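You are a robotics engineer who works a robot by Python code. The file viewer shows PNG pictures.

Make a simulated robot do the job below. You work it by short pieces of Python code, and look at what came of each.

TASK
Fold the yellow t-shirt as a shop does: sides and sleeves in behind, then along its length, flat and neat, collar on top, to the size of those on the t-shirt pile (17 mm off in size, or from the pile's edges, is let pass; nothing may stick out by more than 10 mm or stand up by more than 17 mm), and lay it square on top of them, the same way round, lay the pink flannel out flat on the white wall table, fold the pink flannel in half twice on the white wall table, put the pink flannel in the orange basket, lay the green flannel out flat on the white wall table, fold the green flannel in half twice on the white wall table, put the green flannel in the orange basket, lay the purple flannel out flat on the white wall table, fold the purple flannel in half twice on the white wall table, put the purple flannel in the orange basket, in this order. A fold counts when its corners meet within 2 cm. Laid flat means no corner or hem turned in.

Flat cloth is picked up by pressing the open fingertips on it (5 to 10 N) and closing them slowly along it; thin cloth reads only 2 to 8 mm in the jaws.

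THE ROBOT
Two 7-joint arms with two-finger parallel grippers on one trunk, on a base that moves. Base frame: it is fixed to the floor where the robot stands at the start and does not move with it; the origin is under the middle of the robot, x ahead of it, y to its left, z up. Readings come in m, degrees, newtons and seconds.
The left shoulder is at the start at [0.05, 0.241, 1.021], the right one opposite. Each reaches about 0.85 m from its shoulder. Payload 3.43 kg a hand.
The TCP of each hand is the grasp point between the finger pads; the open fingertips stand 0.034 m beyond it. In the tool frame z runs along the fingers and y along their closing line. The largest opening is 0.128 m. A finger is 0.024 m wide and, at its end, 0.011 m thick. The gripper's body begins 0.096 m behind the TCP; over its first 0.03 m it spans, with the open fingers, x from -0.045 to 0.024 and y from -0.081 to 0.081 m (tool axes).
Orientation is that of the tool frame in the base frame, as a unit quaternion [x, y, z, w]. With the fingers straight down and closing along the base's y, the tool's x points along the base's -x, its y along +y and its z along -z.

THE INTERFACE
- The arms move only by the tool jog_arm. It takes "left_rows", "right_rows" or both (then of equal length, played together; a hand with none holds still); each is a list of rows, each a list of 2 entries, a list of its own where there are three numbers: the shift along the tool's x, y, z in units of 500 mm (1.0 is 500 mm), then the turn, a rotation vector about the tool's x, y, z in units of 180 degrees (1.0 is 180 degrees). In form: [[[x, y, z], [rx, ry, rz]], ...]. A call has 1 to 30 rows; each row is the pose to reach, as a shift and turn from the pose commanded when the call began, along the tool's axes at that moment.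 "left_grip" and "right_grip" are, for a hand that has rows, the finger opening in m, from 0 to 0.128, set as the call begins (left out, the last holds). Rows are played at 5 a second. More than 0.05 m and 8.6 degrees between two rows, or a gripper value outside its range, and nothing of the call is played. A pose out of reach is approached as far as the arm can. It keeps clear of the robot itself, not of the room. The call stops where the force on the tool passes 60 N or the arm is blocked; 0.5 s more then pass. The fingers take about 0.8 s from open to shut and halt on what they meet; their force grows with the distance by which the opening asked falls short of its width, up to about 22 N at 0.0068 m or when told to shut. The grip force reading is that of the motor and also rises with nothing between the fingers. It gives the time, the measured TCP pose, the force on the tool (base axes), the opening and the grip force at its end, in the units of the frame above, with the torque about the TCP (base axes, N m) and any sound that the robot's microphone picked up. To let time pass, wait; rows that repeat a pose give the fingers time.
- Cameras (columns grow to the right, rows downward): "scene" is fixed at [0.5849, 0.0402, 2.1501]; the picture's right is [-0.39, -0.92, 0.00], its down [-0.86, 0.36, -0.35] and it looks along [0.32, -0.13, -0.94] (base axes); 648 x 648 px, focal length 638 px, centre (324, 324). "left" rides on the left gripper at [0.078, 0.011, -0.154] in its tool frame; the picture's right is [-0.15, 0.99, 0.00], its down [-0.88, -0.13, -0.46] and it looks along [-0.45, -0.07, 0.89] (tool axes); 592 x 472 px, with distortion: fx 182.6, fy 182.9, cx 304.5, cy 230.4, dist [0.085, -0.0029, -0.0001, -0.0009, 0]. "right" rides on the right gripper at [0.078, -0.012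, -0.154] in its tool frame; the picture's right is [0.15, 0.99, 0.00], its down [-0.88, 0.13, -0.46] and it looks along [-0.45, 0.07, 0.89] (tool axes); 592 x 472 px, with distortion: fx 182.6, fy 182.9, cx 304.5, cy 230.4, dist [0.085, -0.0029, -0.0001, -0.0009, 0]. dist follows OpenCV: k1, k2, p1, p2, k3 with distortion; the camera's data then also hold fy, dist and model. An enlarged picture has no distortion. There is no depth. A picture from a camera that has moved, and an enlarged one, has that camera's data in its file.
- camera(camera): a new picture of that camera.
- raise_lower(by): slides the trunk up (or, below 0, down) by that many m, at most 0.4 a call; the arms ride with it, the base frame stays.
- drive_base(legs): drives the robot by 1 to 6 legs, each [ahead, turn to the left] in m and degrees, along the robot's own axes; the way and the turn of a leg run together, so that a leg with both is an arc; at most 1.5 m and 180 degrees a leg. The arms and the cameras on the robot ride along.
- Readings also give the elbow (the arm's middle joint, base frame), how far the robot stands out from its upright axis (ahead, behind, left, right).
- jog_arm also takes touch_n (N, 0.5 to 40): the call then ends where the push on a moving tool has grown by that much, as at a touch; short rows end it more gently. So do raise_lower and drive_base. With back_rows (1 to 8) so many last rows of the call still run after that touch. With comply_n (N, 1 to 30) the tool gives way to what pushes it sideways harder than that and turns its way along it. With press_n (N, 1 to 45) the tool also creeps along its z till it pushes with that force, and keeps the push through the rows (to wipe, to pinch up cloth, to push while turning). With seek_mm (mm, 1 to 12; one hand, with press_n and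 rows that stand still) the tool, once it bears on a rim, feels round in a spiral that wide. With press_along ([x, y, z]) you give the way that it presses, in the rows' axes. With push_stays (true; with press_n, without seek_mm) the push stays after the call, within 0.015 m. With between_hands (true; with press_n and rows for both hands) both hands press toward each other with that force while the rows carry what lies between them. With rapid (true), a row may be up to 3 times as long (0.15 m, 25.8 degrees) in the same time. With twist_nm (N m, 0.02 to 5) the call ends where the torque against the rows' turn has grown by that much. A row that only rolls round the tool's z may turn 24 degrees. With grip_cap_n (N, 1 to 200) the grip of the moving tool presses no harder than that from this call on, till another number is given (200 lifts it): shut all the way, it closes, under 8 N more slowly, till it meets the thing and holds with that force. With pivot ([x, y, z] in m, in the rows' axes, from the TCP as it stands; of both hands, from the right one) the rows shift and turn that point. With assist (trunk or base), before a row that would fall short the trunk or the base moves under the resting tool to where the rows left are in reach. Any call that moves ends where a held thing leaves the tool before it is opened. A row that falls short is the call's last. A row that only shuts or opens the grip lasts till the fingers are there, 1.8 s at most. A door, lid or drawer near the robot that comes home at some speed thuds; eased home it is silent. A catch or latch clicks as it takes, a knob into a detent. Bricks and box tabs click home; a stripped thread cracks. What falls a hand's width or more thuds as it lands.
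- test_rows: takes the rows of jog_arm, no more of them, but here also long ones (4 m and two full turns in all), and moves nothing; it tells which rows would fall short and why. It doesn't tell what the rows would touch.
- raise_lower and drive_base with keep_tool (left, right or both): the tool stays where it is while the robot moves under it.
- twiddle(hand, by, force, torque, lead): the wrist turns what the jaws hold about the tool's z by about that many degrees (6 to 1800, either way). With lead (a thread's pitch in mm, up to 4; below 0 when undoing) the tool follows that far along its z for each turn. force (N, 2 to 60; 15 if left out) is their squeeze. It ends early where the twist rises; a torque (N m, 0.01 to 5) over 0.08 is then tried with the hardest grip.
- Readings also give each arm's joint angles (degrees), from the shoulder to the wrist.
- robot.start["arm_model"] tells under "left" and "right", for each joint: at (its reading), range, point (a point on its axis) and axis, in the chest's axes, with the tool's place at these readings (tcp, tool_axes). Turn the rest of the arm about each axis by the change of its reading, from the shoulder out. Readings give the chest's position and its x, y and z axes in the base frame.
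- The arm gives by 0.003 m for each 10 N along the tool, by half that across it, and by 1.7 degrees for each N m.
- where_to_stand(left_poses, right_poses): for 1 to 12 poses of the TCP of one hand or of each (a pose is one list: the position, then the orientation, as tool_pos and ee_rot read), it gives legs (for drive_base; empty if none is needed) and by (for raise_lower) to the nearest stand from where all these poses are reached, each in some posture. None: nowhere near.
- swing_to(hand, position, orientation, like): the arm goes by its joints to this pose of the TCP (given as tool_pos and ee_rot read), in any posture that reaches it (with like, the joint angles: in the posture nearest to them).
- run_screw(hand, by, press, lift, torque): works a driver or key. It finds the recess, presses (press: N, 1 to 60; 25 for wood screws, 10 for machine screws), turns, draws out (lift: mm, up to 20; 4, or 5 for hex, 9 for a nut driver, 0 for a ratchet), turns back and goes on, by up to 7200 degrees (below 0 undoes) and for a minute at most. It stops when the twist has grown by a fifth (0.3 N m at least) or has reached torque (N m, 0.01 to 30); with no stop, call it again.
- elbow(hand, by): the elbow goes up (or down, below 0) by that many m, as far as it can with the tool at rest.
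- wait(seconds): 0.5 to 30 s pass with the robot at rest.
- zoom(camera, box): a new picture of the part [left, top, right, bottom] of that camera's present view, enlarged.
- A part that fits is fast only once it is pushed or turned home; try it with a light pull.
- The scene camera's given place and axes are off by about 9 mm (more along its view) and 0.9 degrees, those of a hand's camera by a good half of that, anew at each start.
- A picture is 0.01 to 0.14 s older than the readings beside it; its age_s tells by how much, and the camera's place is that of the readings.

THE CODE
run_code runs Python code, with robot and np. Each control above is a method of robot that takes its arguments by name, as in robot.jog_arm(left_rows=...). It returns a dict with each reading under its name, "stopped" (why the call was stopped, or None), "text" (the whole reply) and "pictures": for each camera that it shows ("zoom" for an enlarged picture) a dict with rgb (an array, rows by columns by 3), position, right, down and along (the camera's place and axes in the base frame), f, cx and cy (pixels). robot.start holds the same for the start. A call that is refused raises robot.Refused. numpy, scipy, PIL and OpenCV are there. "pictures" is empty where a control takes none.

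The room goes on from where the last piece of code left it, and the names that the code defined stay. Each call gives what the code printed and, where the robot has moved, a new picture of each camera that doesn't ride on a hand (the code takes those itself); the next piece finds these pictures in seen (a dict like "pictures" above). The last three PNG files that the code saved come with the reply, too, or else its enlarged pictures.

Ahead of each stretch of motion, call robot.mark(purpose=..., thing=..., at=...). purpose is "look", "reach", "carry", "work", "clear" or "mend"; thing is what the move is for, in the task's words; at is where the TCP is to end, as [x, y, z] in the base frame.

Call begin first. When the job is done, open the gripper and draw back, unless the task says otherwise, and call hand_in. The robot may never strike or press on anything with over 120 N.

Request:
begin()

```text
The code runs in /workdir/runs/start0.
t: 0.0
left_tool_pos: [0.3698, 0.0478, 1.0001]
left_ee_rot: [0.0, 1.0, -0.001, 0.0]
left_contact_force: [0.0, 0.0, 0.0]
left_moment: [0.0, 0.0, 0.0]
left_finger_gap: 0.128
left_grasp_force: 0.1
left_joint angles: [104.3, 17.3, -66.0, 97.8, 109.0, -115.1, 87.7]
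left_elbow: [0.34, 0.316, 1.103]
right_tool_pos: [0.3556, -0.2595, 1.0]
right_ee_rot: [0.0, 1.0, 0.0, 0.0]
right_contact_force: [0.0, 0.0, 0.0]
right_moment: [0.0, 0.0, 0.0]
right_finger_gap: 0.128
right_grasp_force: 0.0
right_joint angles: [113.8, 56.8, -76.1, 112.0, -63.0, 115.2, -117.0]
right_elbow: [0.218, -0.49, 1.1]
trunk travel left (down, up): [-0.192, 0.209]
robot x, y, heading: [0.0034, -0.0011, -0.3]
stands out: [0.42, 0.28, 0.38, 0.56]
chest position: [-0.0, 0.0, 1.0208]
chest axes: [[1.0, 0.0, 0.0], [0.0, 1.0, 0.0], [0.0, 0.0, 1.0]]
at 0 s; pictures: scene
```

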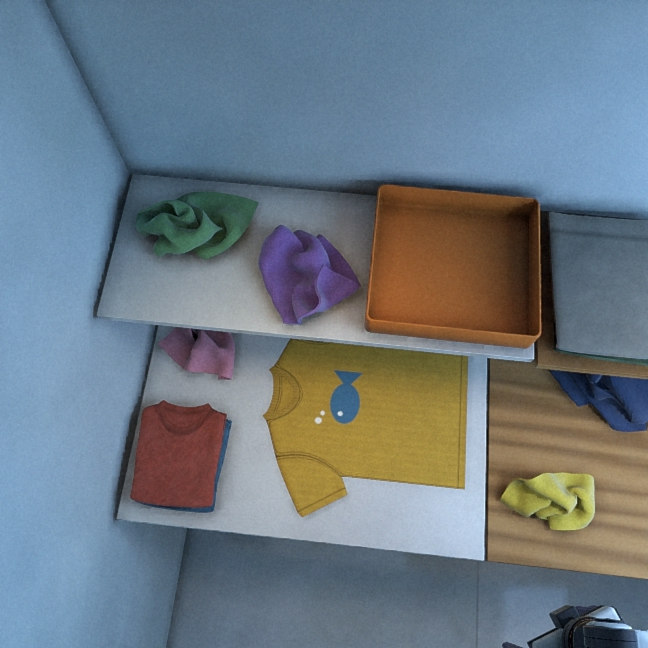

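```python
import json
from PIL import Image
print(robot.start.keys())
print({k:v for k,v in robot.start.items() if k not in ('pictures','text')})
for k,v in robot.start['pictures'].items():
    print(k,{a:b for a,b in v.items() if a!='rgb'})
def save(p,name,scale=1):
    im=Image.fromarray(np.asarray(p['rgb']).astype(np.uint8))
    if scale!=1: im=im.resize((int(im.width*scale),int(im.height*scale)),Image.LANCZOS)
    im.save(name)
L=robot.camera(camera='left'); R=robot.camera(camera='right')
print(L['text'])
save(L['pictures']['left'],'l.png',2); save(R['pictures']['right'],'r.png',2)
z=robot.zoom(camera='scene',box=[80,150,560,630]); save(z['pictures']['zoom'],'z.png')
print({a:b for a,b in z['pictures']['zoom'].items() if a!='rgb'}, z['pictures']['zoom']['rgb'].shape)
```

```text
dict_keys(['stopped', 'text', 't', 'left_tool_pos', 'left_ee_rot', 'left_contact_force', 'left_moment', 'left_finger_gap', 'left_grasp_force', 'left_joint angles', 'left_elbow', 'right_tool_pos', 'right_ee_rot', 'right_contact_force', 'right_moment', 'right_finger_gap', 'right_grasp_force', 'right_joint angles', 'right_elbow', 'trunk travel left (down, up)', 'robot x, y, heading', 'stands out', 'chest position', 'chest axes', 'pictures', 'arm_model'])
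{'stopped': None, 't': 0.0, 'left_tool_pos': [0.3698, 0.0478, 1.0001], 'left_ee_rot': [0.0, 1.0, -0.001, 0.0], 'left_contact_force': [0.0, 0.0, 0.0], 'left_moment': [0.0, 0.0, 0.0], 'left_finger_gap': 0.128, 'left_grasp_force': 0.1, 'left_joint angles': [104.3, 17.3, -66.0, 97.8, 109.0, -115.1, 87.7], 'left_elbow': [0.34, 0.316, 1.103], 'right_tool_pos': [0.3556, -0.2595, 1.0], 'right_ee_rot': [0.0, 1.0, 0.0, 0.0], 'right_contact_force': [0.0, 0.0, 0.0], 'right_moment': [0.0, 0.0, 0.0], 'right_finger_gap': 0.128, 'right_grasp_force': 0.0, 'right_joint angles': [113.8, 56.8, -76.1, 112.0, -63.0, 115.2, -117.0], 'right_elbow': [0.218, -0.49, 1.1], 'trunk travel left (down, up)': [-0.192, 0.209], 'robot x, y, heading': [0.0034, -0.0011, -0.3], 'stands out': [0.42, 0.28, 0.38, 0.56], 'chest position': [-0.0, 0.0, 1.0208], 'chest axes': [[1.0, 0.0, 0.0], [0.0, 1.0, 0.0], [0.0, 0.0, 1.0]], 'arm_model': {'left': {'at': [104.26, 17.3, -66.04, 97.8, 109.05, -115.06, 87.72], 'range': [[-66.0, 170.0], [-23.0, 147.0], [-147.0, 147.0], [2.0, 144.0], [-164.0, 164.0], [-115.0, 115.0], [-172.0, 172.0]], 'point': [[0.05, 0.1768, 0.0], [0.05, 0.2412, 0.0], [0.1361, 0.2688, 0.0219], [0.3401, 0.3159, 0.0821], [0.3624, 0.2326, 0.1288], [0.3698, 0.048, 0.2153], [0.3698, 0.0479, 0.1603]], 'axis': [[0.0, -1.0, 0.0], [-0.2463, 0.0, 0.9692], [-0.9253, -0.2974, -0.2352], [0.3422, -0.3877, -0.8559], [-0.0363, 0.9048, -0.4244], [-0.9992, -0.04, 0.0], [0.0, 0.0009, 1.0]], 'slides': [False, False, False, False, False, False, False], 'tcp': [0.3698, 0.0478, -0.0207], 'tool_axes': [[-1.0, -0.0002, 0.0], [-0.0002, 1.0, -0.0009], [0.0, -0.0009, -1.0]]}, 'right': {'at': [113.81, 56.81, -76.07, 112.02, -63.03, 115.16, -117.04], 'range': [[-66.0, 170.0], [-23.0, 147.0], [-147.0, 147.0], [2.0, 144.0], [-164.0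, 164.0], [-115.0, 115.0], [-172.0, 172.0]], 'point': [[0.05, -0.1767, 0.0], [0.05, -0.2411, 0.0], [0.0966, -0.319, 0.0206], [0.2182, -0.49, 0.0795], [0.2718, -0.4241, 0.1285], [0.3556, -0.2596, 0.2153], [0.3556, -0.2596, 0.1603]], 'axis': [[0.0, -1.0, 0.0], [0.4037, 0.0, -0.9149], [0.5008, -0.8369, 0.221], [-0.5761, -0.1318, 0.8067], [0.4111, 0.8063, 0.4253], [-0.8909, 0.4542, 0.0], [0.0001, 0.0002, -1.0]], 'slides': [False, False, False, False, False, False, False], 'tcp': [0.3556, -0.2595, -0.0207], 'tool_axes': [[-1.0, -0.0005, -0.0001], [-0.0005, 1.0, 0.0002], [0.0001, 0.0002, -1.0]]}}}
scene {'position': array([0.5849, 0.0402, 2.1501]), 'right': array([-0.3852, -0.9228,  0.    ]), 'down': array([-0.8649,  0.361 , -0.3488]), 'along': array([ 0.3219, -0.1343, -0.9372]), 'f': 638.2, 'cx': 324.0, 'cy': 324.0, 'age_s': 0.048}
right {'position': array([ 0.2784, -0.2705,  1.1535]), 'right': array([-1.473e-01,  9.891e-01,  6.000e-04]), 'down': array([0.8802, 0.1307, 0.4562]), 'along': array([ 0.4512,  0.0677, -0.8899]), 'f': 182.6, 'cx': 304.5, 'cy': 230.4, 'fy': 182.9, 'dist': array([ 0.085 , -0.0029, -0.0001, -0.0009,  0.    ]), 'model': 'radial', 'age_s': 0.02}
left {'position': array([0.2928, 0.0597, 1.1538]), 'right': array([ 1.458e-01,  9.894e-01, -3.000e-04]), 'down': array([ 0.8804, -0.1296,  0.4563]), 'along': array([ 0.4514, -0.0668, -0.8899]), 'f': 182.6, 'cx': 304.5, 'cy': 230.4, 'fy': 182.9, 'dist': array([ 0.085 , -0.0029, -0.0001, -0.0009,  0.    ]), 'model': 'radial', 'age_s': 0.042}
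taken
{'position': array([0.5849, 0.0402, 2.1501]), 'right': array([-0.3852, -0.9228,  0.    ]), 'down': array([-0.8649,  0.361 , -0.3488]), 'along': array([ 0.3219, -0.1343, -0.9372]), 'f': 861.6, 'cx': 329.4, 'cy': 234.9, 'age_s': 0.048} (648, 648, 3)
at 0 s; pictures: l.png, r.png, z.png
```

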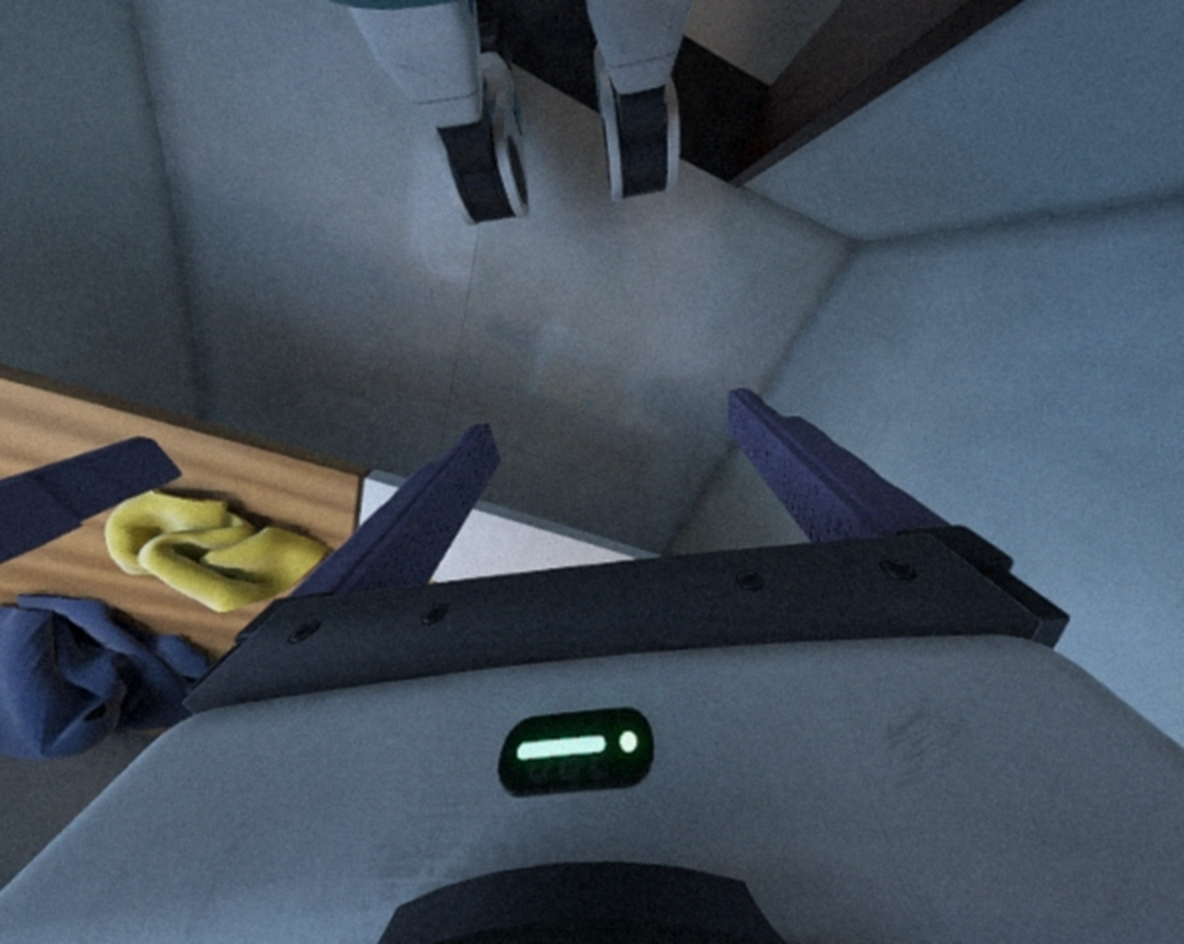

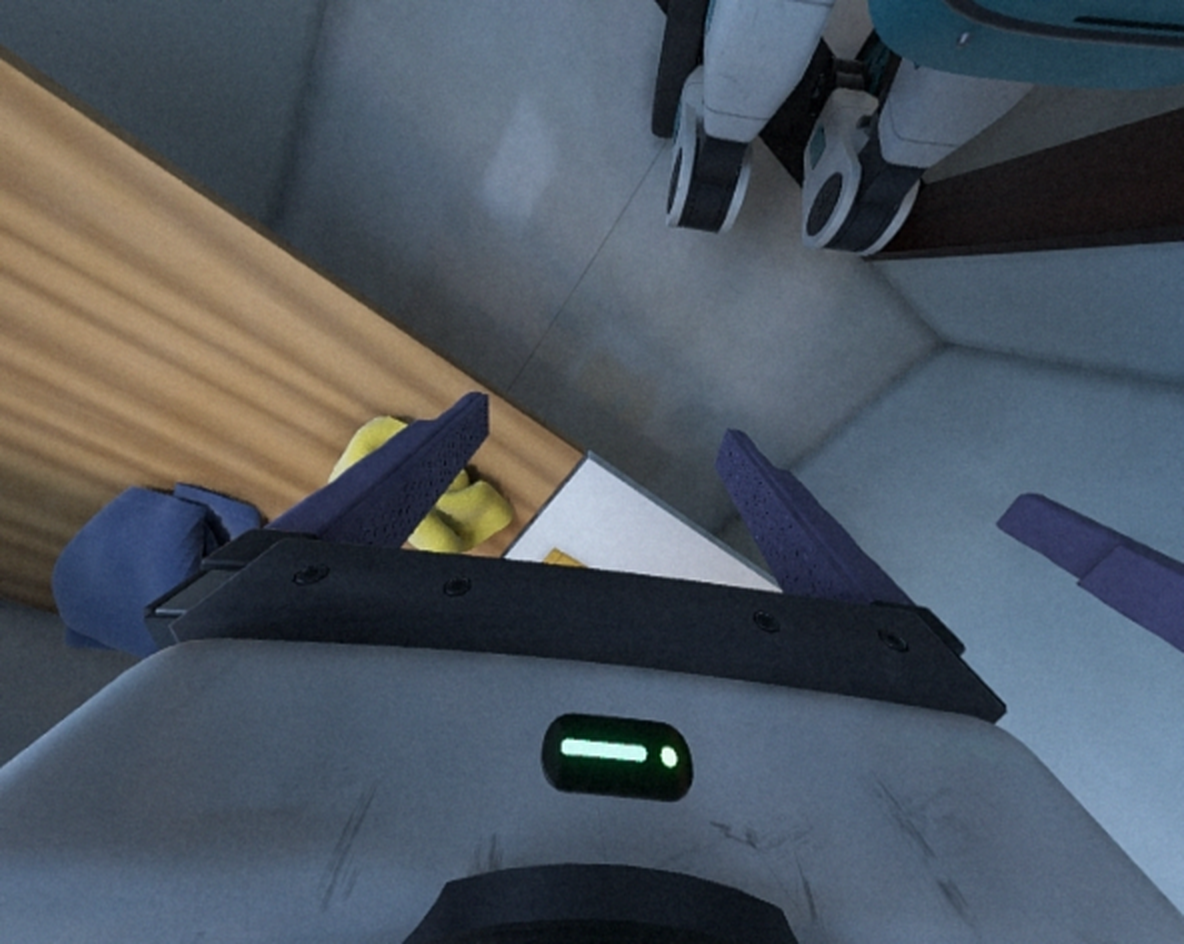

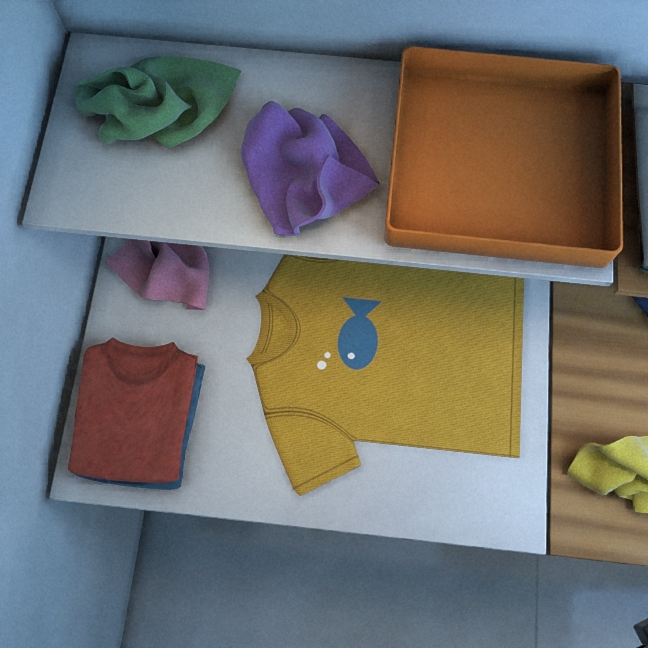

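```python
import cv2
from scipy.spatial.transform import Rotation as Rot
def ray(p,u,v):
    if 'dist' in p and p.get('dist') is not None:
        K=np.array([[p['f'],0,p['cx']],[0,p.get('fy',p['f']),p['cy']],[0,0,1.]])
        xy=cv2.undistortPointsIter(np.array([[[u,v]]],float),K,np.array(p['dist'],float),None,None,(3,100,1e-9))[0,0]
    else:
        xy=[(u-p['cx'])/p['f'],(v-p['cy'])/p['f']]
    d=np.array(p['along'])+xy[0]*np.array(p['right'])+xy[1]*np.array(p['down'])
    return np.array(p['position'],float),d/np.linalg.norm(d)
def onz(p,u,v,z):
    o,d=ray(p,u,v); return o+d*(z-o[2])/d[2]
def tri(obs):
    A=np.zeros((3,3));b=np.zeros(3)
    for p,u,v in obs:
        o,d=ray(p,u,v);M=np.eye(3)-np.outer(d,d);A+=M;b+=M@o
    X=np.linalg.solve(A,b)
    return X,[round(float(np.linalg.norm(np.cross(X-ray(p,u,v)[0],ray(p,u,v)[1]))),4) for p,u,v in obs]
def proj(p,X):
    X=np.atleast_2d(X)-np.array(p['position'])
    z=X@np.array(p['along']);x=X@np.array(p['right'])/z;y=X@np.array(p['down'])/z
    if 'dist' in p and p.get('dist') is not None:
        k1,k2,p1,p2,k3=p['dist'];r2=x*x+y*y;s=1+k1*r2+k2*r2*r2+k3*r2**3
        x,y=x*s+2*p1*x*y+p2*(r2+2*x*x),y*s+p1*(r2+2*y*y)+2*p2*x*y
    return np.stack([p['cx']+p['f']*x,p['cy']+p.get('fy',p['f'])*y],-1)
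S0=robot.start['pictures']['scene'];L0=L['pictures']['left'];R0=R['pictures']['right']
print(tri([(S0,485.5,560.5),(L0,365/2,476/2),(R0,589/2,456/2)]))
print(tri([(L0,365/2,476/2),(R0,589/2,456/2)]))
z1=robot.zoom(camera='scene',box=[110,310,330,530]); save(z1['pictures']['zoom'],'z1.png',1.5)
z2=robot.zoom(camera='scene',box=[250,310,510,570]); save(z2['pictures']['zoom'],'z2.png',1.5)
z3=robot.zoom(camera='scene',box=[80,130,400,450]); save(z3['pictures']['zoom'],'z3.png',1.5)
```

```text
(array([ 0.46641299, -0.2620257 ,  0.76708273]), [0.0062, 0.0057, 0.0057])
(array([ 0.47451882, -0.26514249,  0.75606832]), [0.0022, 0.0022])
at 0 s; pictures: z1.png, z2.png, z3.png
```

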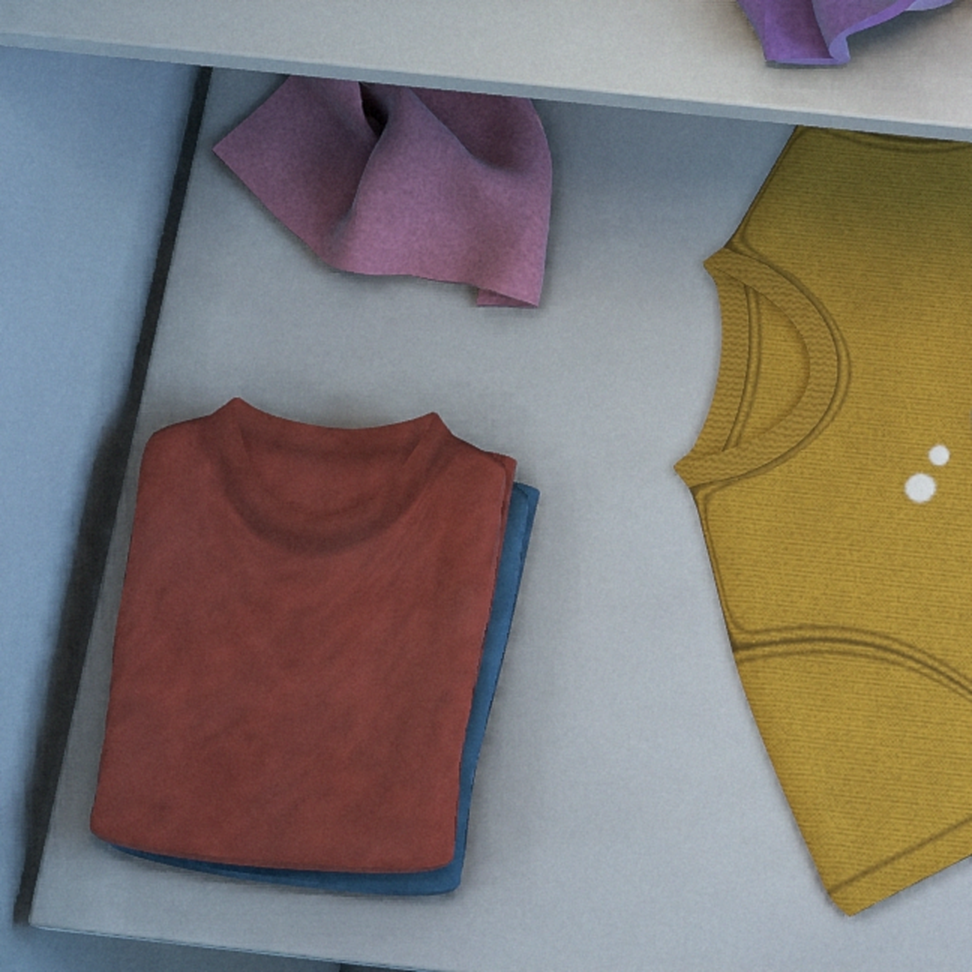

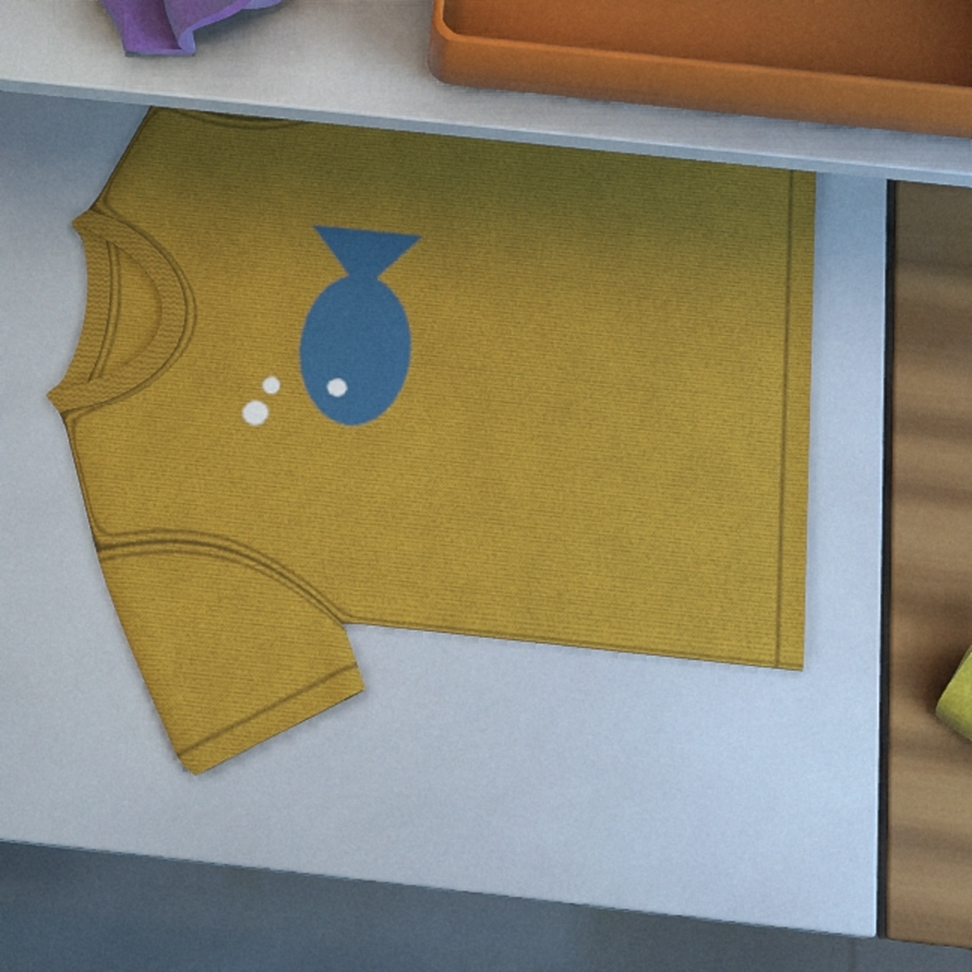

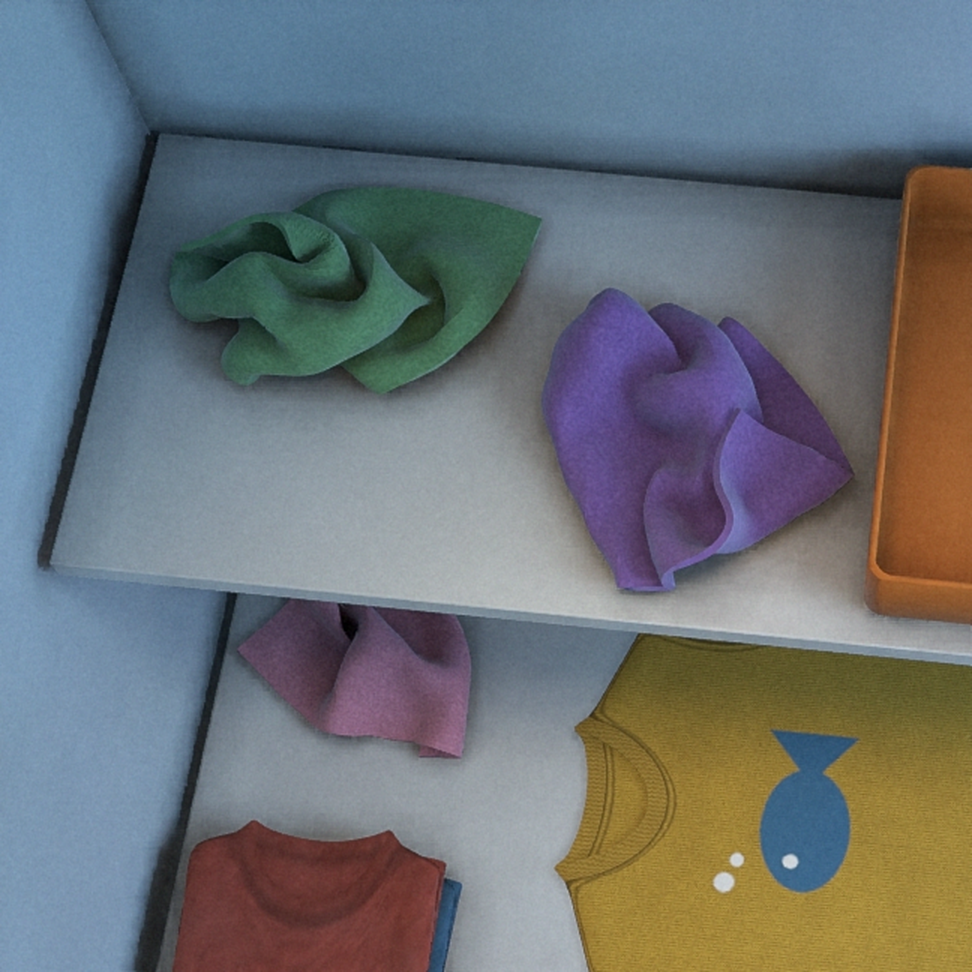

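```python
Z1=z1['pictures']['zoom'];Z2=z2['pictures']['zoom'];Z3=z3['pictures']['zoom']
zt=0.76
def P(p,u,v,z=zt,s=1.5): return onz(p,(u+.5)/s-.5,(v+.5)/s-.5,z)
np.set_printoptions(precision=4,suppress=True)
A=P(Z2,877,936);B=P(Z1,30,924);A2=P(Z2,887,182);B2=P(Z1,211,68)
print(A,B,A2,B2)
e=(B-A);print(np.linalg.norm(e),np.degrees(np.arctan2(e[1],e[0])))
for a,b in((A,A2),(B,B2)):
    d=b-a;print(np.linalg.norm(d),np.degrees(np.arctan2(d[1],d[0])))
ev=e/np.linalg.norm(e);eu=np.array([ev[1],-ev[0],0])
def T(X): X=np.array(X)-A;return np.array([X@eu,X@ev,X[2]+A[2]])
for n,(p,u,v) in dict(hemN=(Z2,803,670),hemF=(Z2,815,172),pit=(Z2,346,623),slv1=(Z2,364,689),slv2=(Z2,196,774),sh=(Z2,98,550),colN=(Z2,47,396),colF=(Z2,72,223),neckN=(Z2,63,414),neckF=(Z2,95,209),shF=(Z2,152,108)).items():
    print(n,T(P(p,u,v)))
for n,(p,u,v) in dict(bl=(Z1,91,830),br=(Z1,455,866),tr=(Z1,516,459),tl=(Z1,148,436),c1=(Z1,237,398),c2=(Z1,436,412)).items():
    print(n,T(P(p,u,v,0.79)))
for zs in (1.0,1.1,1.2,1.3):
    print(zs,[T(P(Z3,u,v,zs)) for u,v in ((49,566),(159,133))],[T(onz(S0,u,v,zs)) for u,v in ((534,359),)])
```

```text
[ 0.4608 -0.2632  0.76  ] [0.8281 0.4074 0.76  ] [ 0.8415 -0.4697  0.76  ] [1.208  0.1986 0.76  ]
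0.7646385115552088 61.289230249349316
0.4331149003656921 -28.471035290317896
0.43352450396481496 -28.786264902308346
hemN [0.1375 0.0443 0.76  ]
hemF [0.4349 0.0456 0.76  ]
pit [0.1362 0.3045 0.76  ]
slv1 [0.1009 0.2909 0.76  ]
slv2 [0.0451 0.38   0.76  ]
sh [0.1622 0.4507 0.76  ]
colN [0.2483 0.4925 0.76  ]
colF [0.355  0.4922 0.76  ]
neckN [0.2386 0.4816 0.76  ]
neckF [0.3652 0.4795 0.76  ]
shF [0.4332 0.4531 0.76  ]
bl [0.0436 0.736  0.79  ]
br [0.0455 0.5642 0.79  ]
tr [0.2383 0.5663 0.79  ]
tl [0.2306 0.7476 0.79  ]
c1 [0.254  0.7079 0.79  ]
c2 [0.2573 0.6092 0.79  ]
1.0 [array([0.3582, 0.8105, 1.    ]), array([0.6823, 0.8085, 1.    ])] [array([ 0.3605, -0.03  ,  1.    ])]
1.1 [array([0.3239, 0.7684, 1.1   ]), array([0.6198, 0.7665, 1.1   ])] [array([0.3259, 0.001 , 1.1   ])]
1.2 [array([0.2895, 0.7262, 1.2   ]), array([0.5572, 0.7246, 1.2   ])] [array([0.2914, 0.0319, 1.2   ])]
1.3 [array([0.2552, 0.6841, 1.3   ]), array([0.4947, 0.6826, 1.3   ])] [array([0.2568, 0.0628, 1.3   ])]
at 0 s; pictures: none, as the robot has not moved
```

```python
print('robot',T([0,0,0]))
for n,(p,u,v) in dict(corner=(L0,850,243),dark=(L0,735,183),wl=(L0,740,430),wl2=(L0,680,530),bk=(L0,512,62),r1=(R0,942,345),r2=(R0,868,260),r3=(R0,790,470),lw=(L0,195,400),lw2=(L0,135,20)).items():
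    print(n,T(onz(p,u/2,v/2,0)))
def rect(p,z,u0,u1,v0,v1,res=0.001,grid=0.05,name=None):
    us=np.arange(u1,u0,-res);vs=np.arange(v1,v0,-res)
    V,U=np.meshgrid(vs,us)
    X=np.array([A[0],A[1],z])+U[...,None]*eu+V[...,None]*ev
    px=proj(p,X.reshape(-1,3)).reshape(U.shape+(2,)).astype(np.float32)
    im=cv2.remap(np.asarray(p['rgb']).astype(np.uint8),px[...,0],px[...,1],cv2.INTER_CUBIC)
    raw=im.copy()
    if grid:
        ov=im.copy()
        for u in np.arange(np.ceil(u0/grid)*grid,u1,grid):
            y=int(round((u1-u)/res));cv2.line(ov,(0,y),(im.shape[1],y),(255,255,255),1)
        for v in np.arange(np.ceil(v0/grid)*grid,v1,grid):
            x=int(round((v1-v)/res));cv2.line(ov,(x,0),(x,im.shape[0]),(255,255,255),1)
        im=cv2.addWeighted(im,0.75,ov,0.25,0)
        for u in np.arange(np.ceil(u0/grid)*grid,u1,grid):
            cv2.putText(im,'%.2f'%u,(2,int((u1-u)/res)-2),0,0.4,(255,0,0),1)
        for v in np.arange(np.ceil(v0/grid)*grid,v1,grid):
            cv2.putText(im,'%.2f'%v,(int((v1-v)/res)-14,12),0,0.4,(255,0,0),1)
    if name: Image.fromarray(im).save(name)
    return raw
rect(z['pictures']['zoom'],0.76,-0.05,0.5,-0.15,0.82,0.0008,name='top.png')
zp=robot.zoom(camera='scene',box=[120,392,245,517]); ZP=zp['pictures']['zoom']
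rect(ZP,0.79,0.0,0.3,0.5,0.8,0.0003,grid=0.02,name='pile.png')
zs=robot.zoom(camera='scene',box=[90,60,560,530])['pictures']['zoom']
rect(zs,1.102,0.28,0.68,-0.06,0.8,0.0007,name='shelf.png');
```

```text
robot [-0.5306  0.0095  0.    ]
corner [-0.5627  0.7758  0.    ]
dark [-0.5754  0.4326  0.    ]
wl [-0.0101  0.7813  0.    ]
wl2 [0.4405 0.7733 0.    ]
bk [-0.5797 -0.1228  0.    ]
r1 [-0.5667  0.8048  0.    ]
r2 [-0.5763  0.4507  0.    ]
r3 [-0.0426  0.7952  0.    ]
lw [ 0.4934 -0.8341  0.    ]
lw2 [-0.3389 -0.8089  0.    ]
at 0 s; pictures: top.png, pile.png, shelf.png
```

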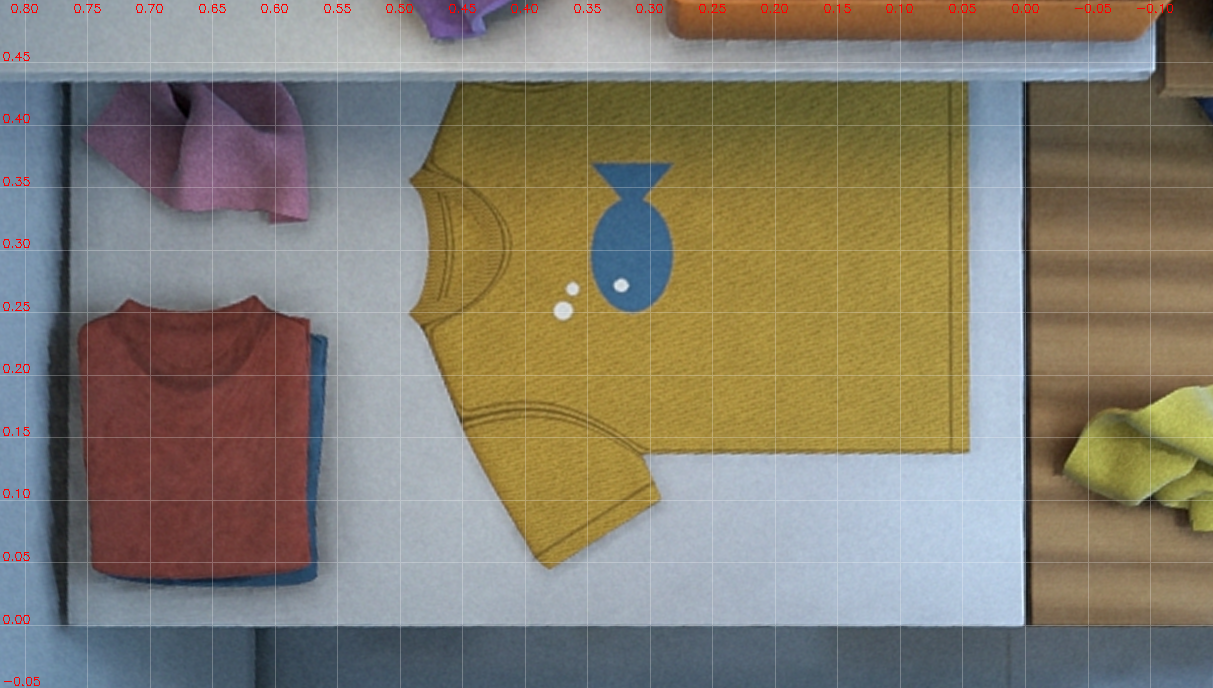

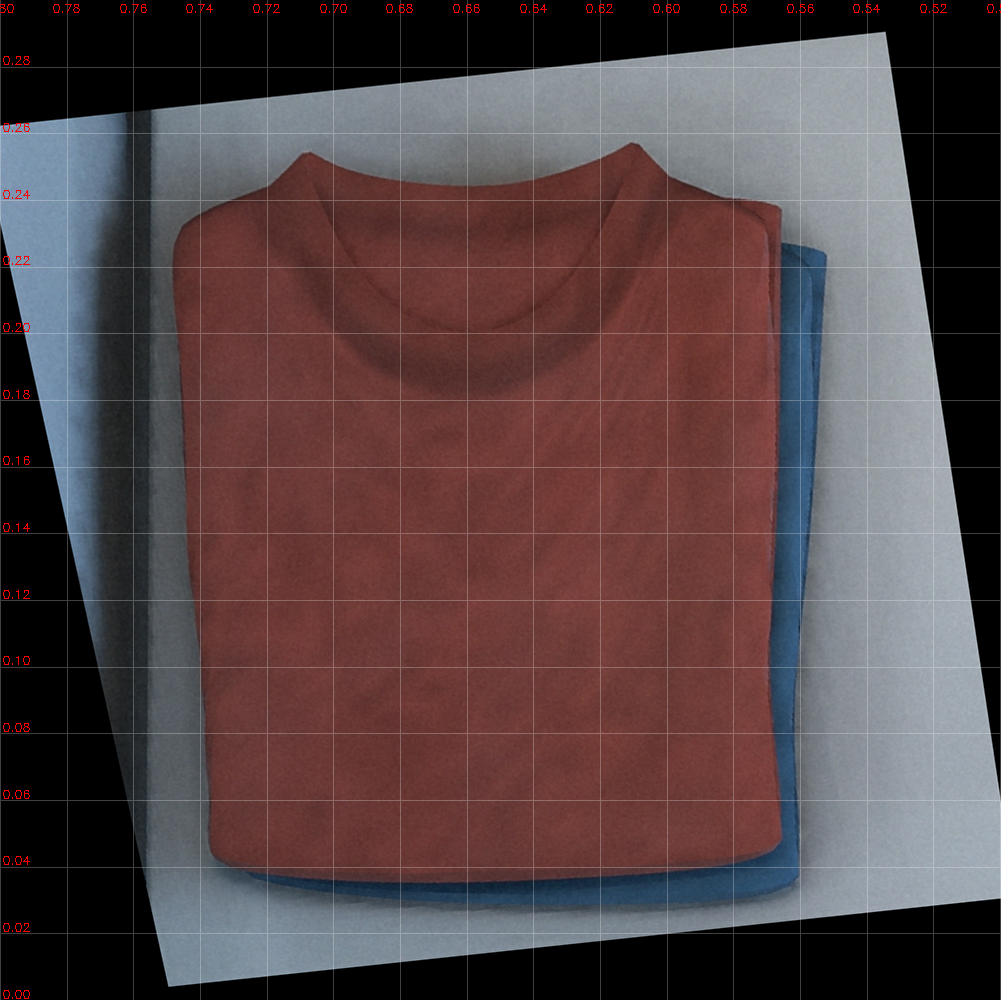

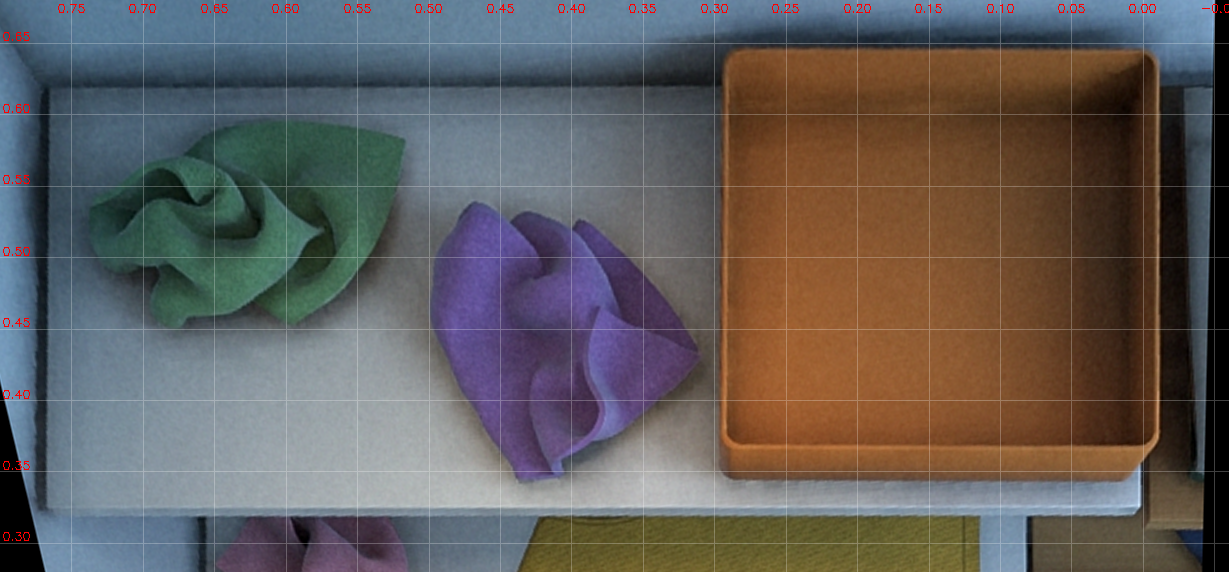

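```python
rect(L0,0,-1.2,0.5,-1.0,1.0,0.002,grid=0.1,name='fl.png')
rect(R0,0,-1.2,0.5,-1.0,1.0,0.002,grid=0.1,name='fr.png')
zr=robot.zoom(camera='right',box=[270,0,470,200]); save(zr['pictures']['zoom'],'zr.png',1.5)
```

```text
at 0 s; pictures: fl.png, fr.png, zr.png
```

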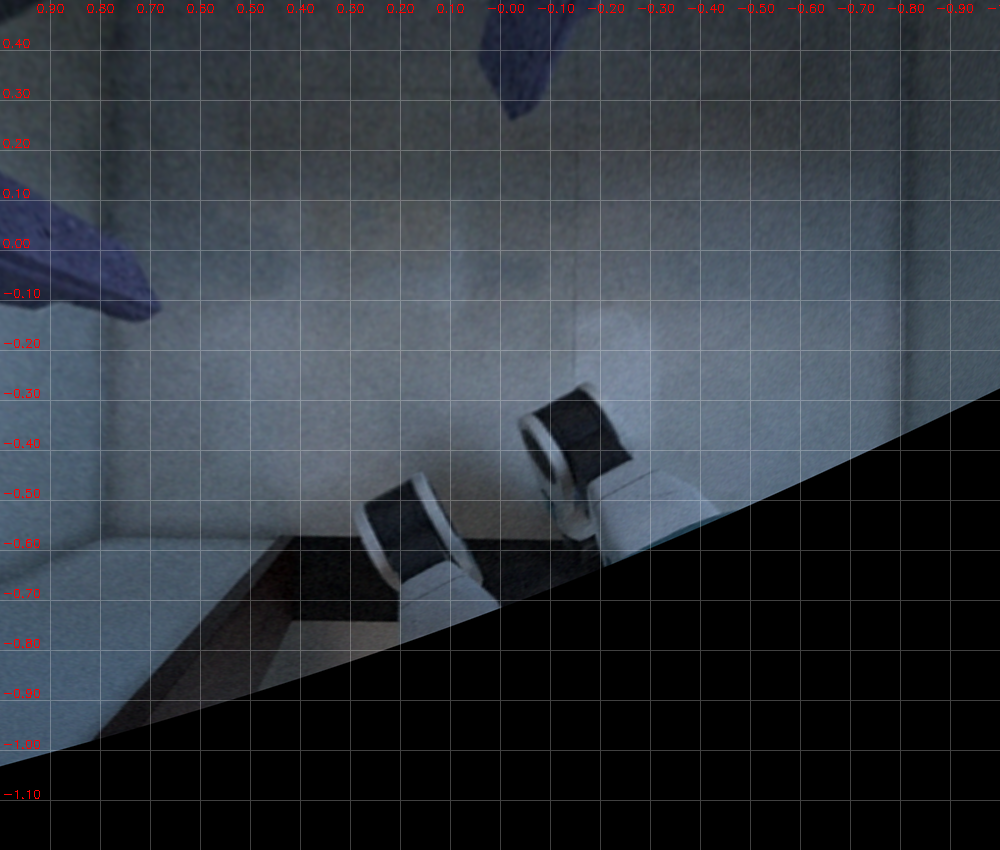

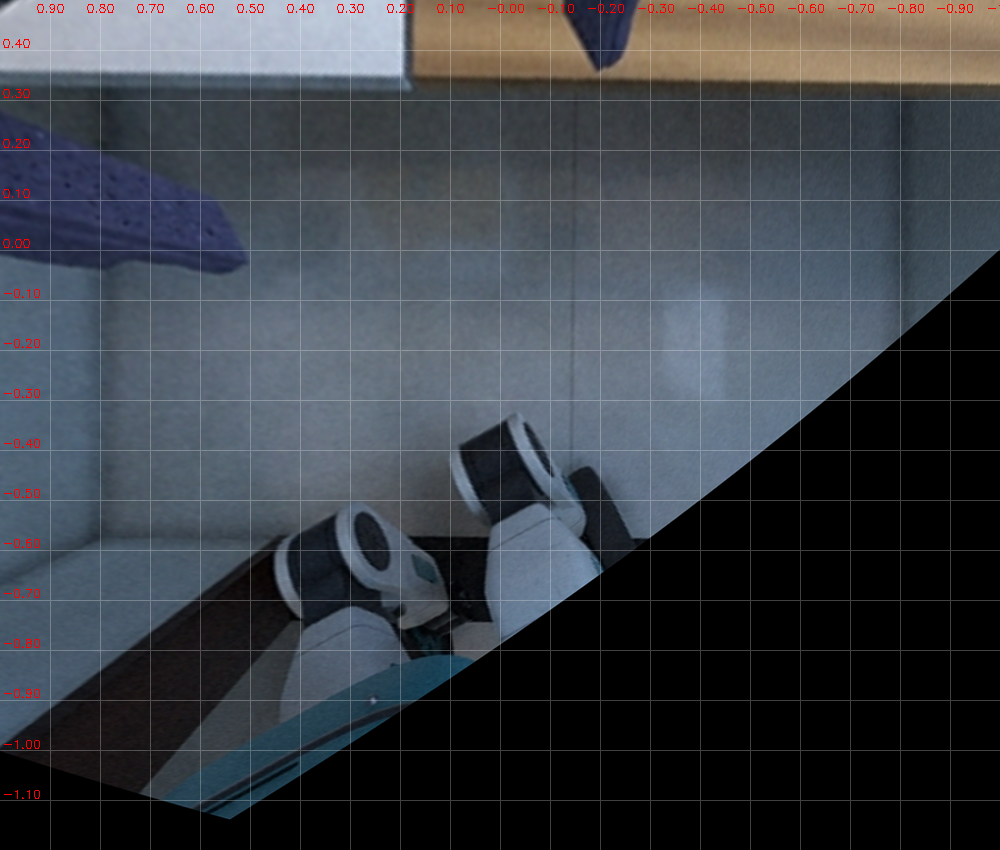

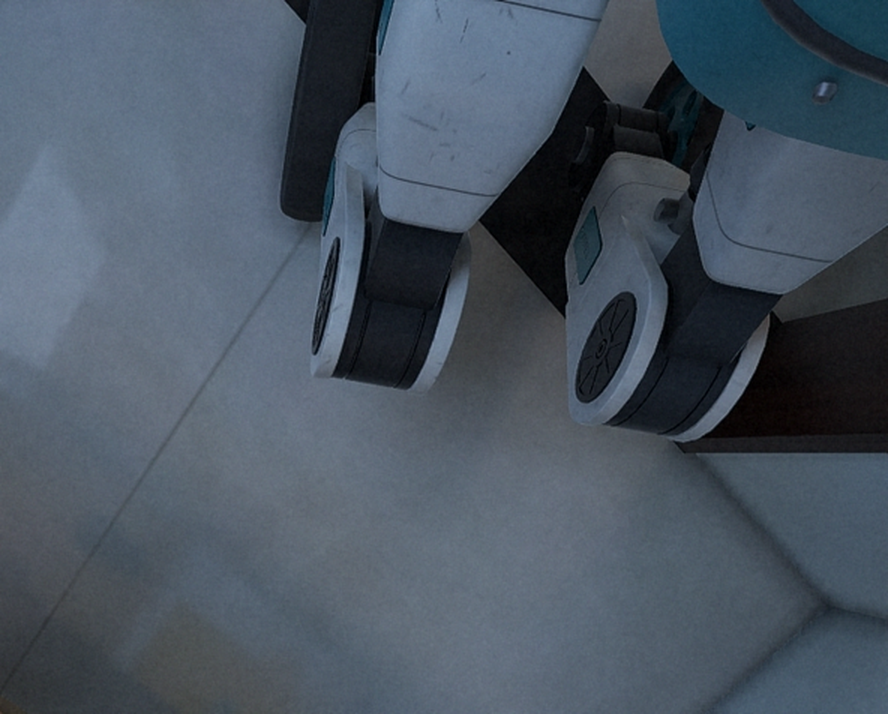

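```python
AM=robot.start['arm_model']
def fk(hand,q):
    m=AM[hand];Rm=np.eye(3);t=np.zeros(3);pts=[];axs=[]
    for i in range(7):
        p=np.array(m['point'][i]);a=np.array(m['axis'][i]);a=a/np.linalg.norm(a)
        pts.append(Rm@p+t);axs.append(Rm@a)
        Ri=Rot.from_rotvec(a*np.radians(q[i]-m['at'][i])).as_matrix()
        t=Rm@(p-Ri@p)+t;Rm=Rm@Ri
    return Rm@np.array(m['tcp'])+t,Rm@np.array(m['tool_axes']).T,np.array(pts),np.array(axs)
for h in('left','right'):
    p,Rr,pts,axs=fk(h,[0]*7);print(h,p,Rr,pts,axs,sep='\n')
print(robot.test_rows(left_rows=[[[-0.2,0,0.1],[0,0,0]],[[-1.2,0,0.1],[0,0,0]]]))
def W(u,v,h): return np.array([A[0],A[1],zt+h])+u*eu+v*ev
RT=np.stack([eu,ev,[0,0,1]],1)
Rdown=np.diag([-1.,1,-1])
def ori(yaw=0,lu=0,lv=0):
    # table-frame tool orientation: fingers down, yaw about vertical (0: closing along v, camera toward robot); lu: top leans to +u, lv: top leans to +v
    return Rot.from_euler('y',lu,degrees=True).as_matrix()@Rot.from_euler('x',-lv,degrees=True).as_matrix()@Rot.from_euler('z',yaw,degrees=True).as_matrix()@Rdown
def pose7(p,Rt): return list(W(*p))+list(Rot.from_matrix(RT@Rt).as_quat())
r=robot.where_to_stand(left_poses=[pose7((0.213,0.455,0.034),ori(-90)),pose7((0.0,0.455,0.4),ori(-90)),pose7((0.3,0.455,0.04),ori(-90))],right_poses=[pose7((0.213,0.06,0.034),ori(90)),pose7((0.0,0.06,0.4),ori(90)),pose7((0.3,0.06,0.04),ori(90))])
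print(r)
```

```text
left
[ 0.0499  0.2412 -0.846 ]
[[-1. -0. -0.]
 [-0.  1. -0.]
 [ 0. -0. -1.]]
[[ 0.05    0.1768  0.    ]
 [ 0.05    0.2412  0.    ]
 [ 0.05    0.2411 -0.093 ]
 [ 0.07    0.2411 -0.31  ]
 [ 0.0499  0.2412 -0.406 ]
 [ 0.0498  0.2412 -0.61  ]
 [ 0.0499  0.2412 -0.665 ]]
[[ 0.     -1.      0.    ]
 [ 1.      0.     -0.    ]
 [-0.     -0.      1.    ]
 [ 0.     -1.     -0.0001]
 [ 0.     -0.0001  1.    ]
 [ 0.     -1.     -0.    ]
 [ 0.      0.      1.    ]]
right
[ 0.05   -0.241  -0.8461]
[[-1.     -0.0002 -0.0001]
 [-0.0002  1.      0.    ]
 [ 0.0001  0.     -1.    ]]
[[ 0.05   -0.1767  0.    ]
 [ 0.05   -0.2411  0.    ]
 [ 0.05   -0.2411 -0.0931]
 [ 0.07   -0.2411 -0.3101]
 [ 0.05   -0.2411 -0.4061]
 [ 0.05   -0.2411 -0.6101]
 [ 0.05   -0.2411 -0.6651]]
[[ 0.     -1.      0.    ]
 [-1.      0.      0.    ]
 [ 0.     -0.     -1.    ]
 [ 0.     -1.     -0.    ]
 [-0.      0.     -1.    ]
 [ 0.0002 -1.     -0.    ]
 [-0.0001  0.     -1.    ]]
{'stopped': None, 'text': 'left hand would fall short: row 2 (row 2: the arm is stretched; short by 0.364 m and 0.0 degrees; no clear posture reaches the last pose from here; it does with the base 0.45 m ahead and 0.0 to the left; with assist the robot looks for a place from which the rows are in reach)', 'left hand would fall short': 'row 2 (row 2: the arm is stretched; short by 0.364 m and 0.0 degrees; no clear posture reaches the last pose from here; it does with the base 0.45 m ahead and 0.0 to the left; with assist the robot looks for a place from which the rows are in reach)', 'pictures': {}}
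{'stopped': None, 'text': 'legs: [[0.375, 0.0], [0.0, -30.0]]\nby: 0.0', 'legs': [[0.375, 0.0], [0.0, -30.0]], 'by': 0.0, 'pictures': {}}
at 0 s; pictures: scene
```

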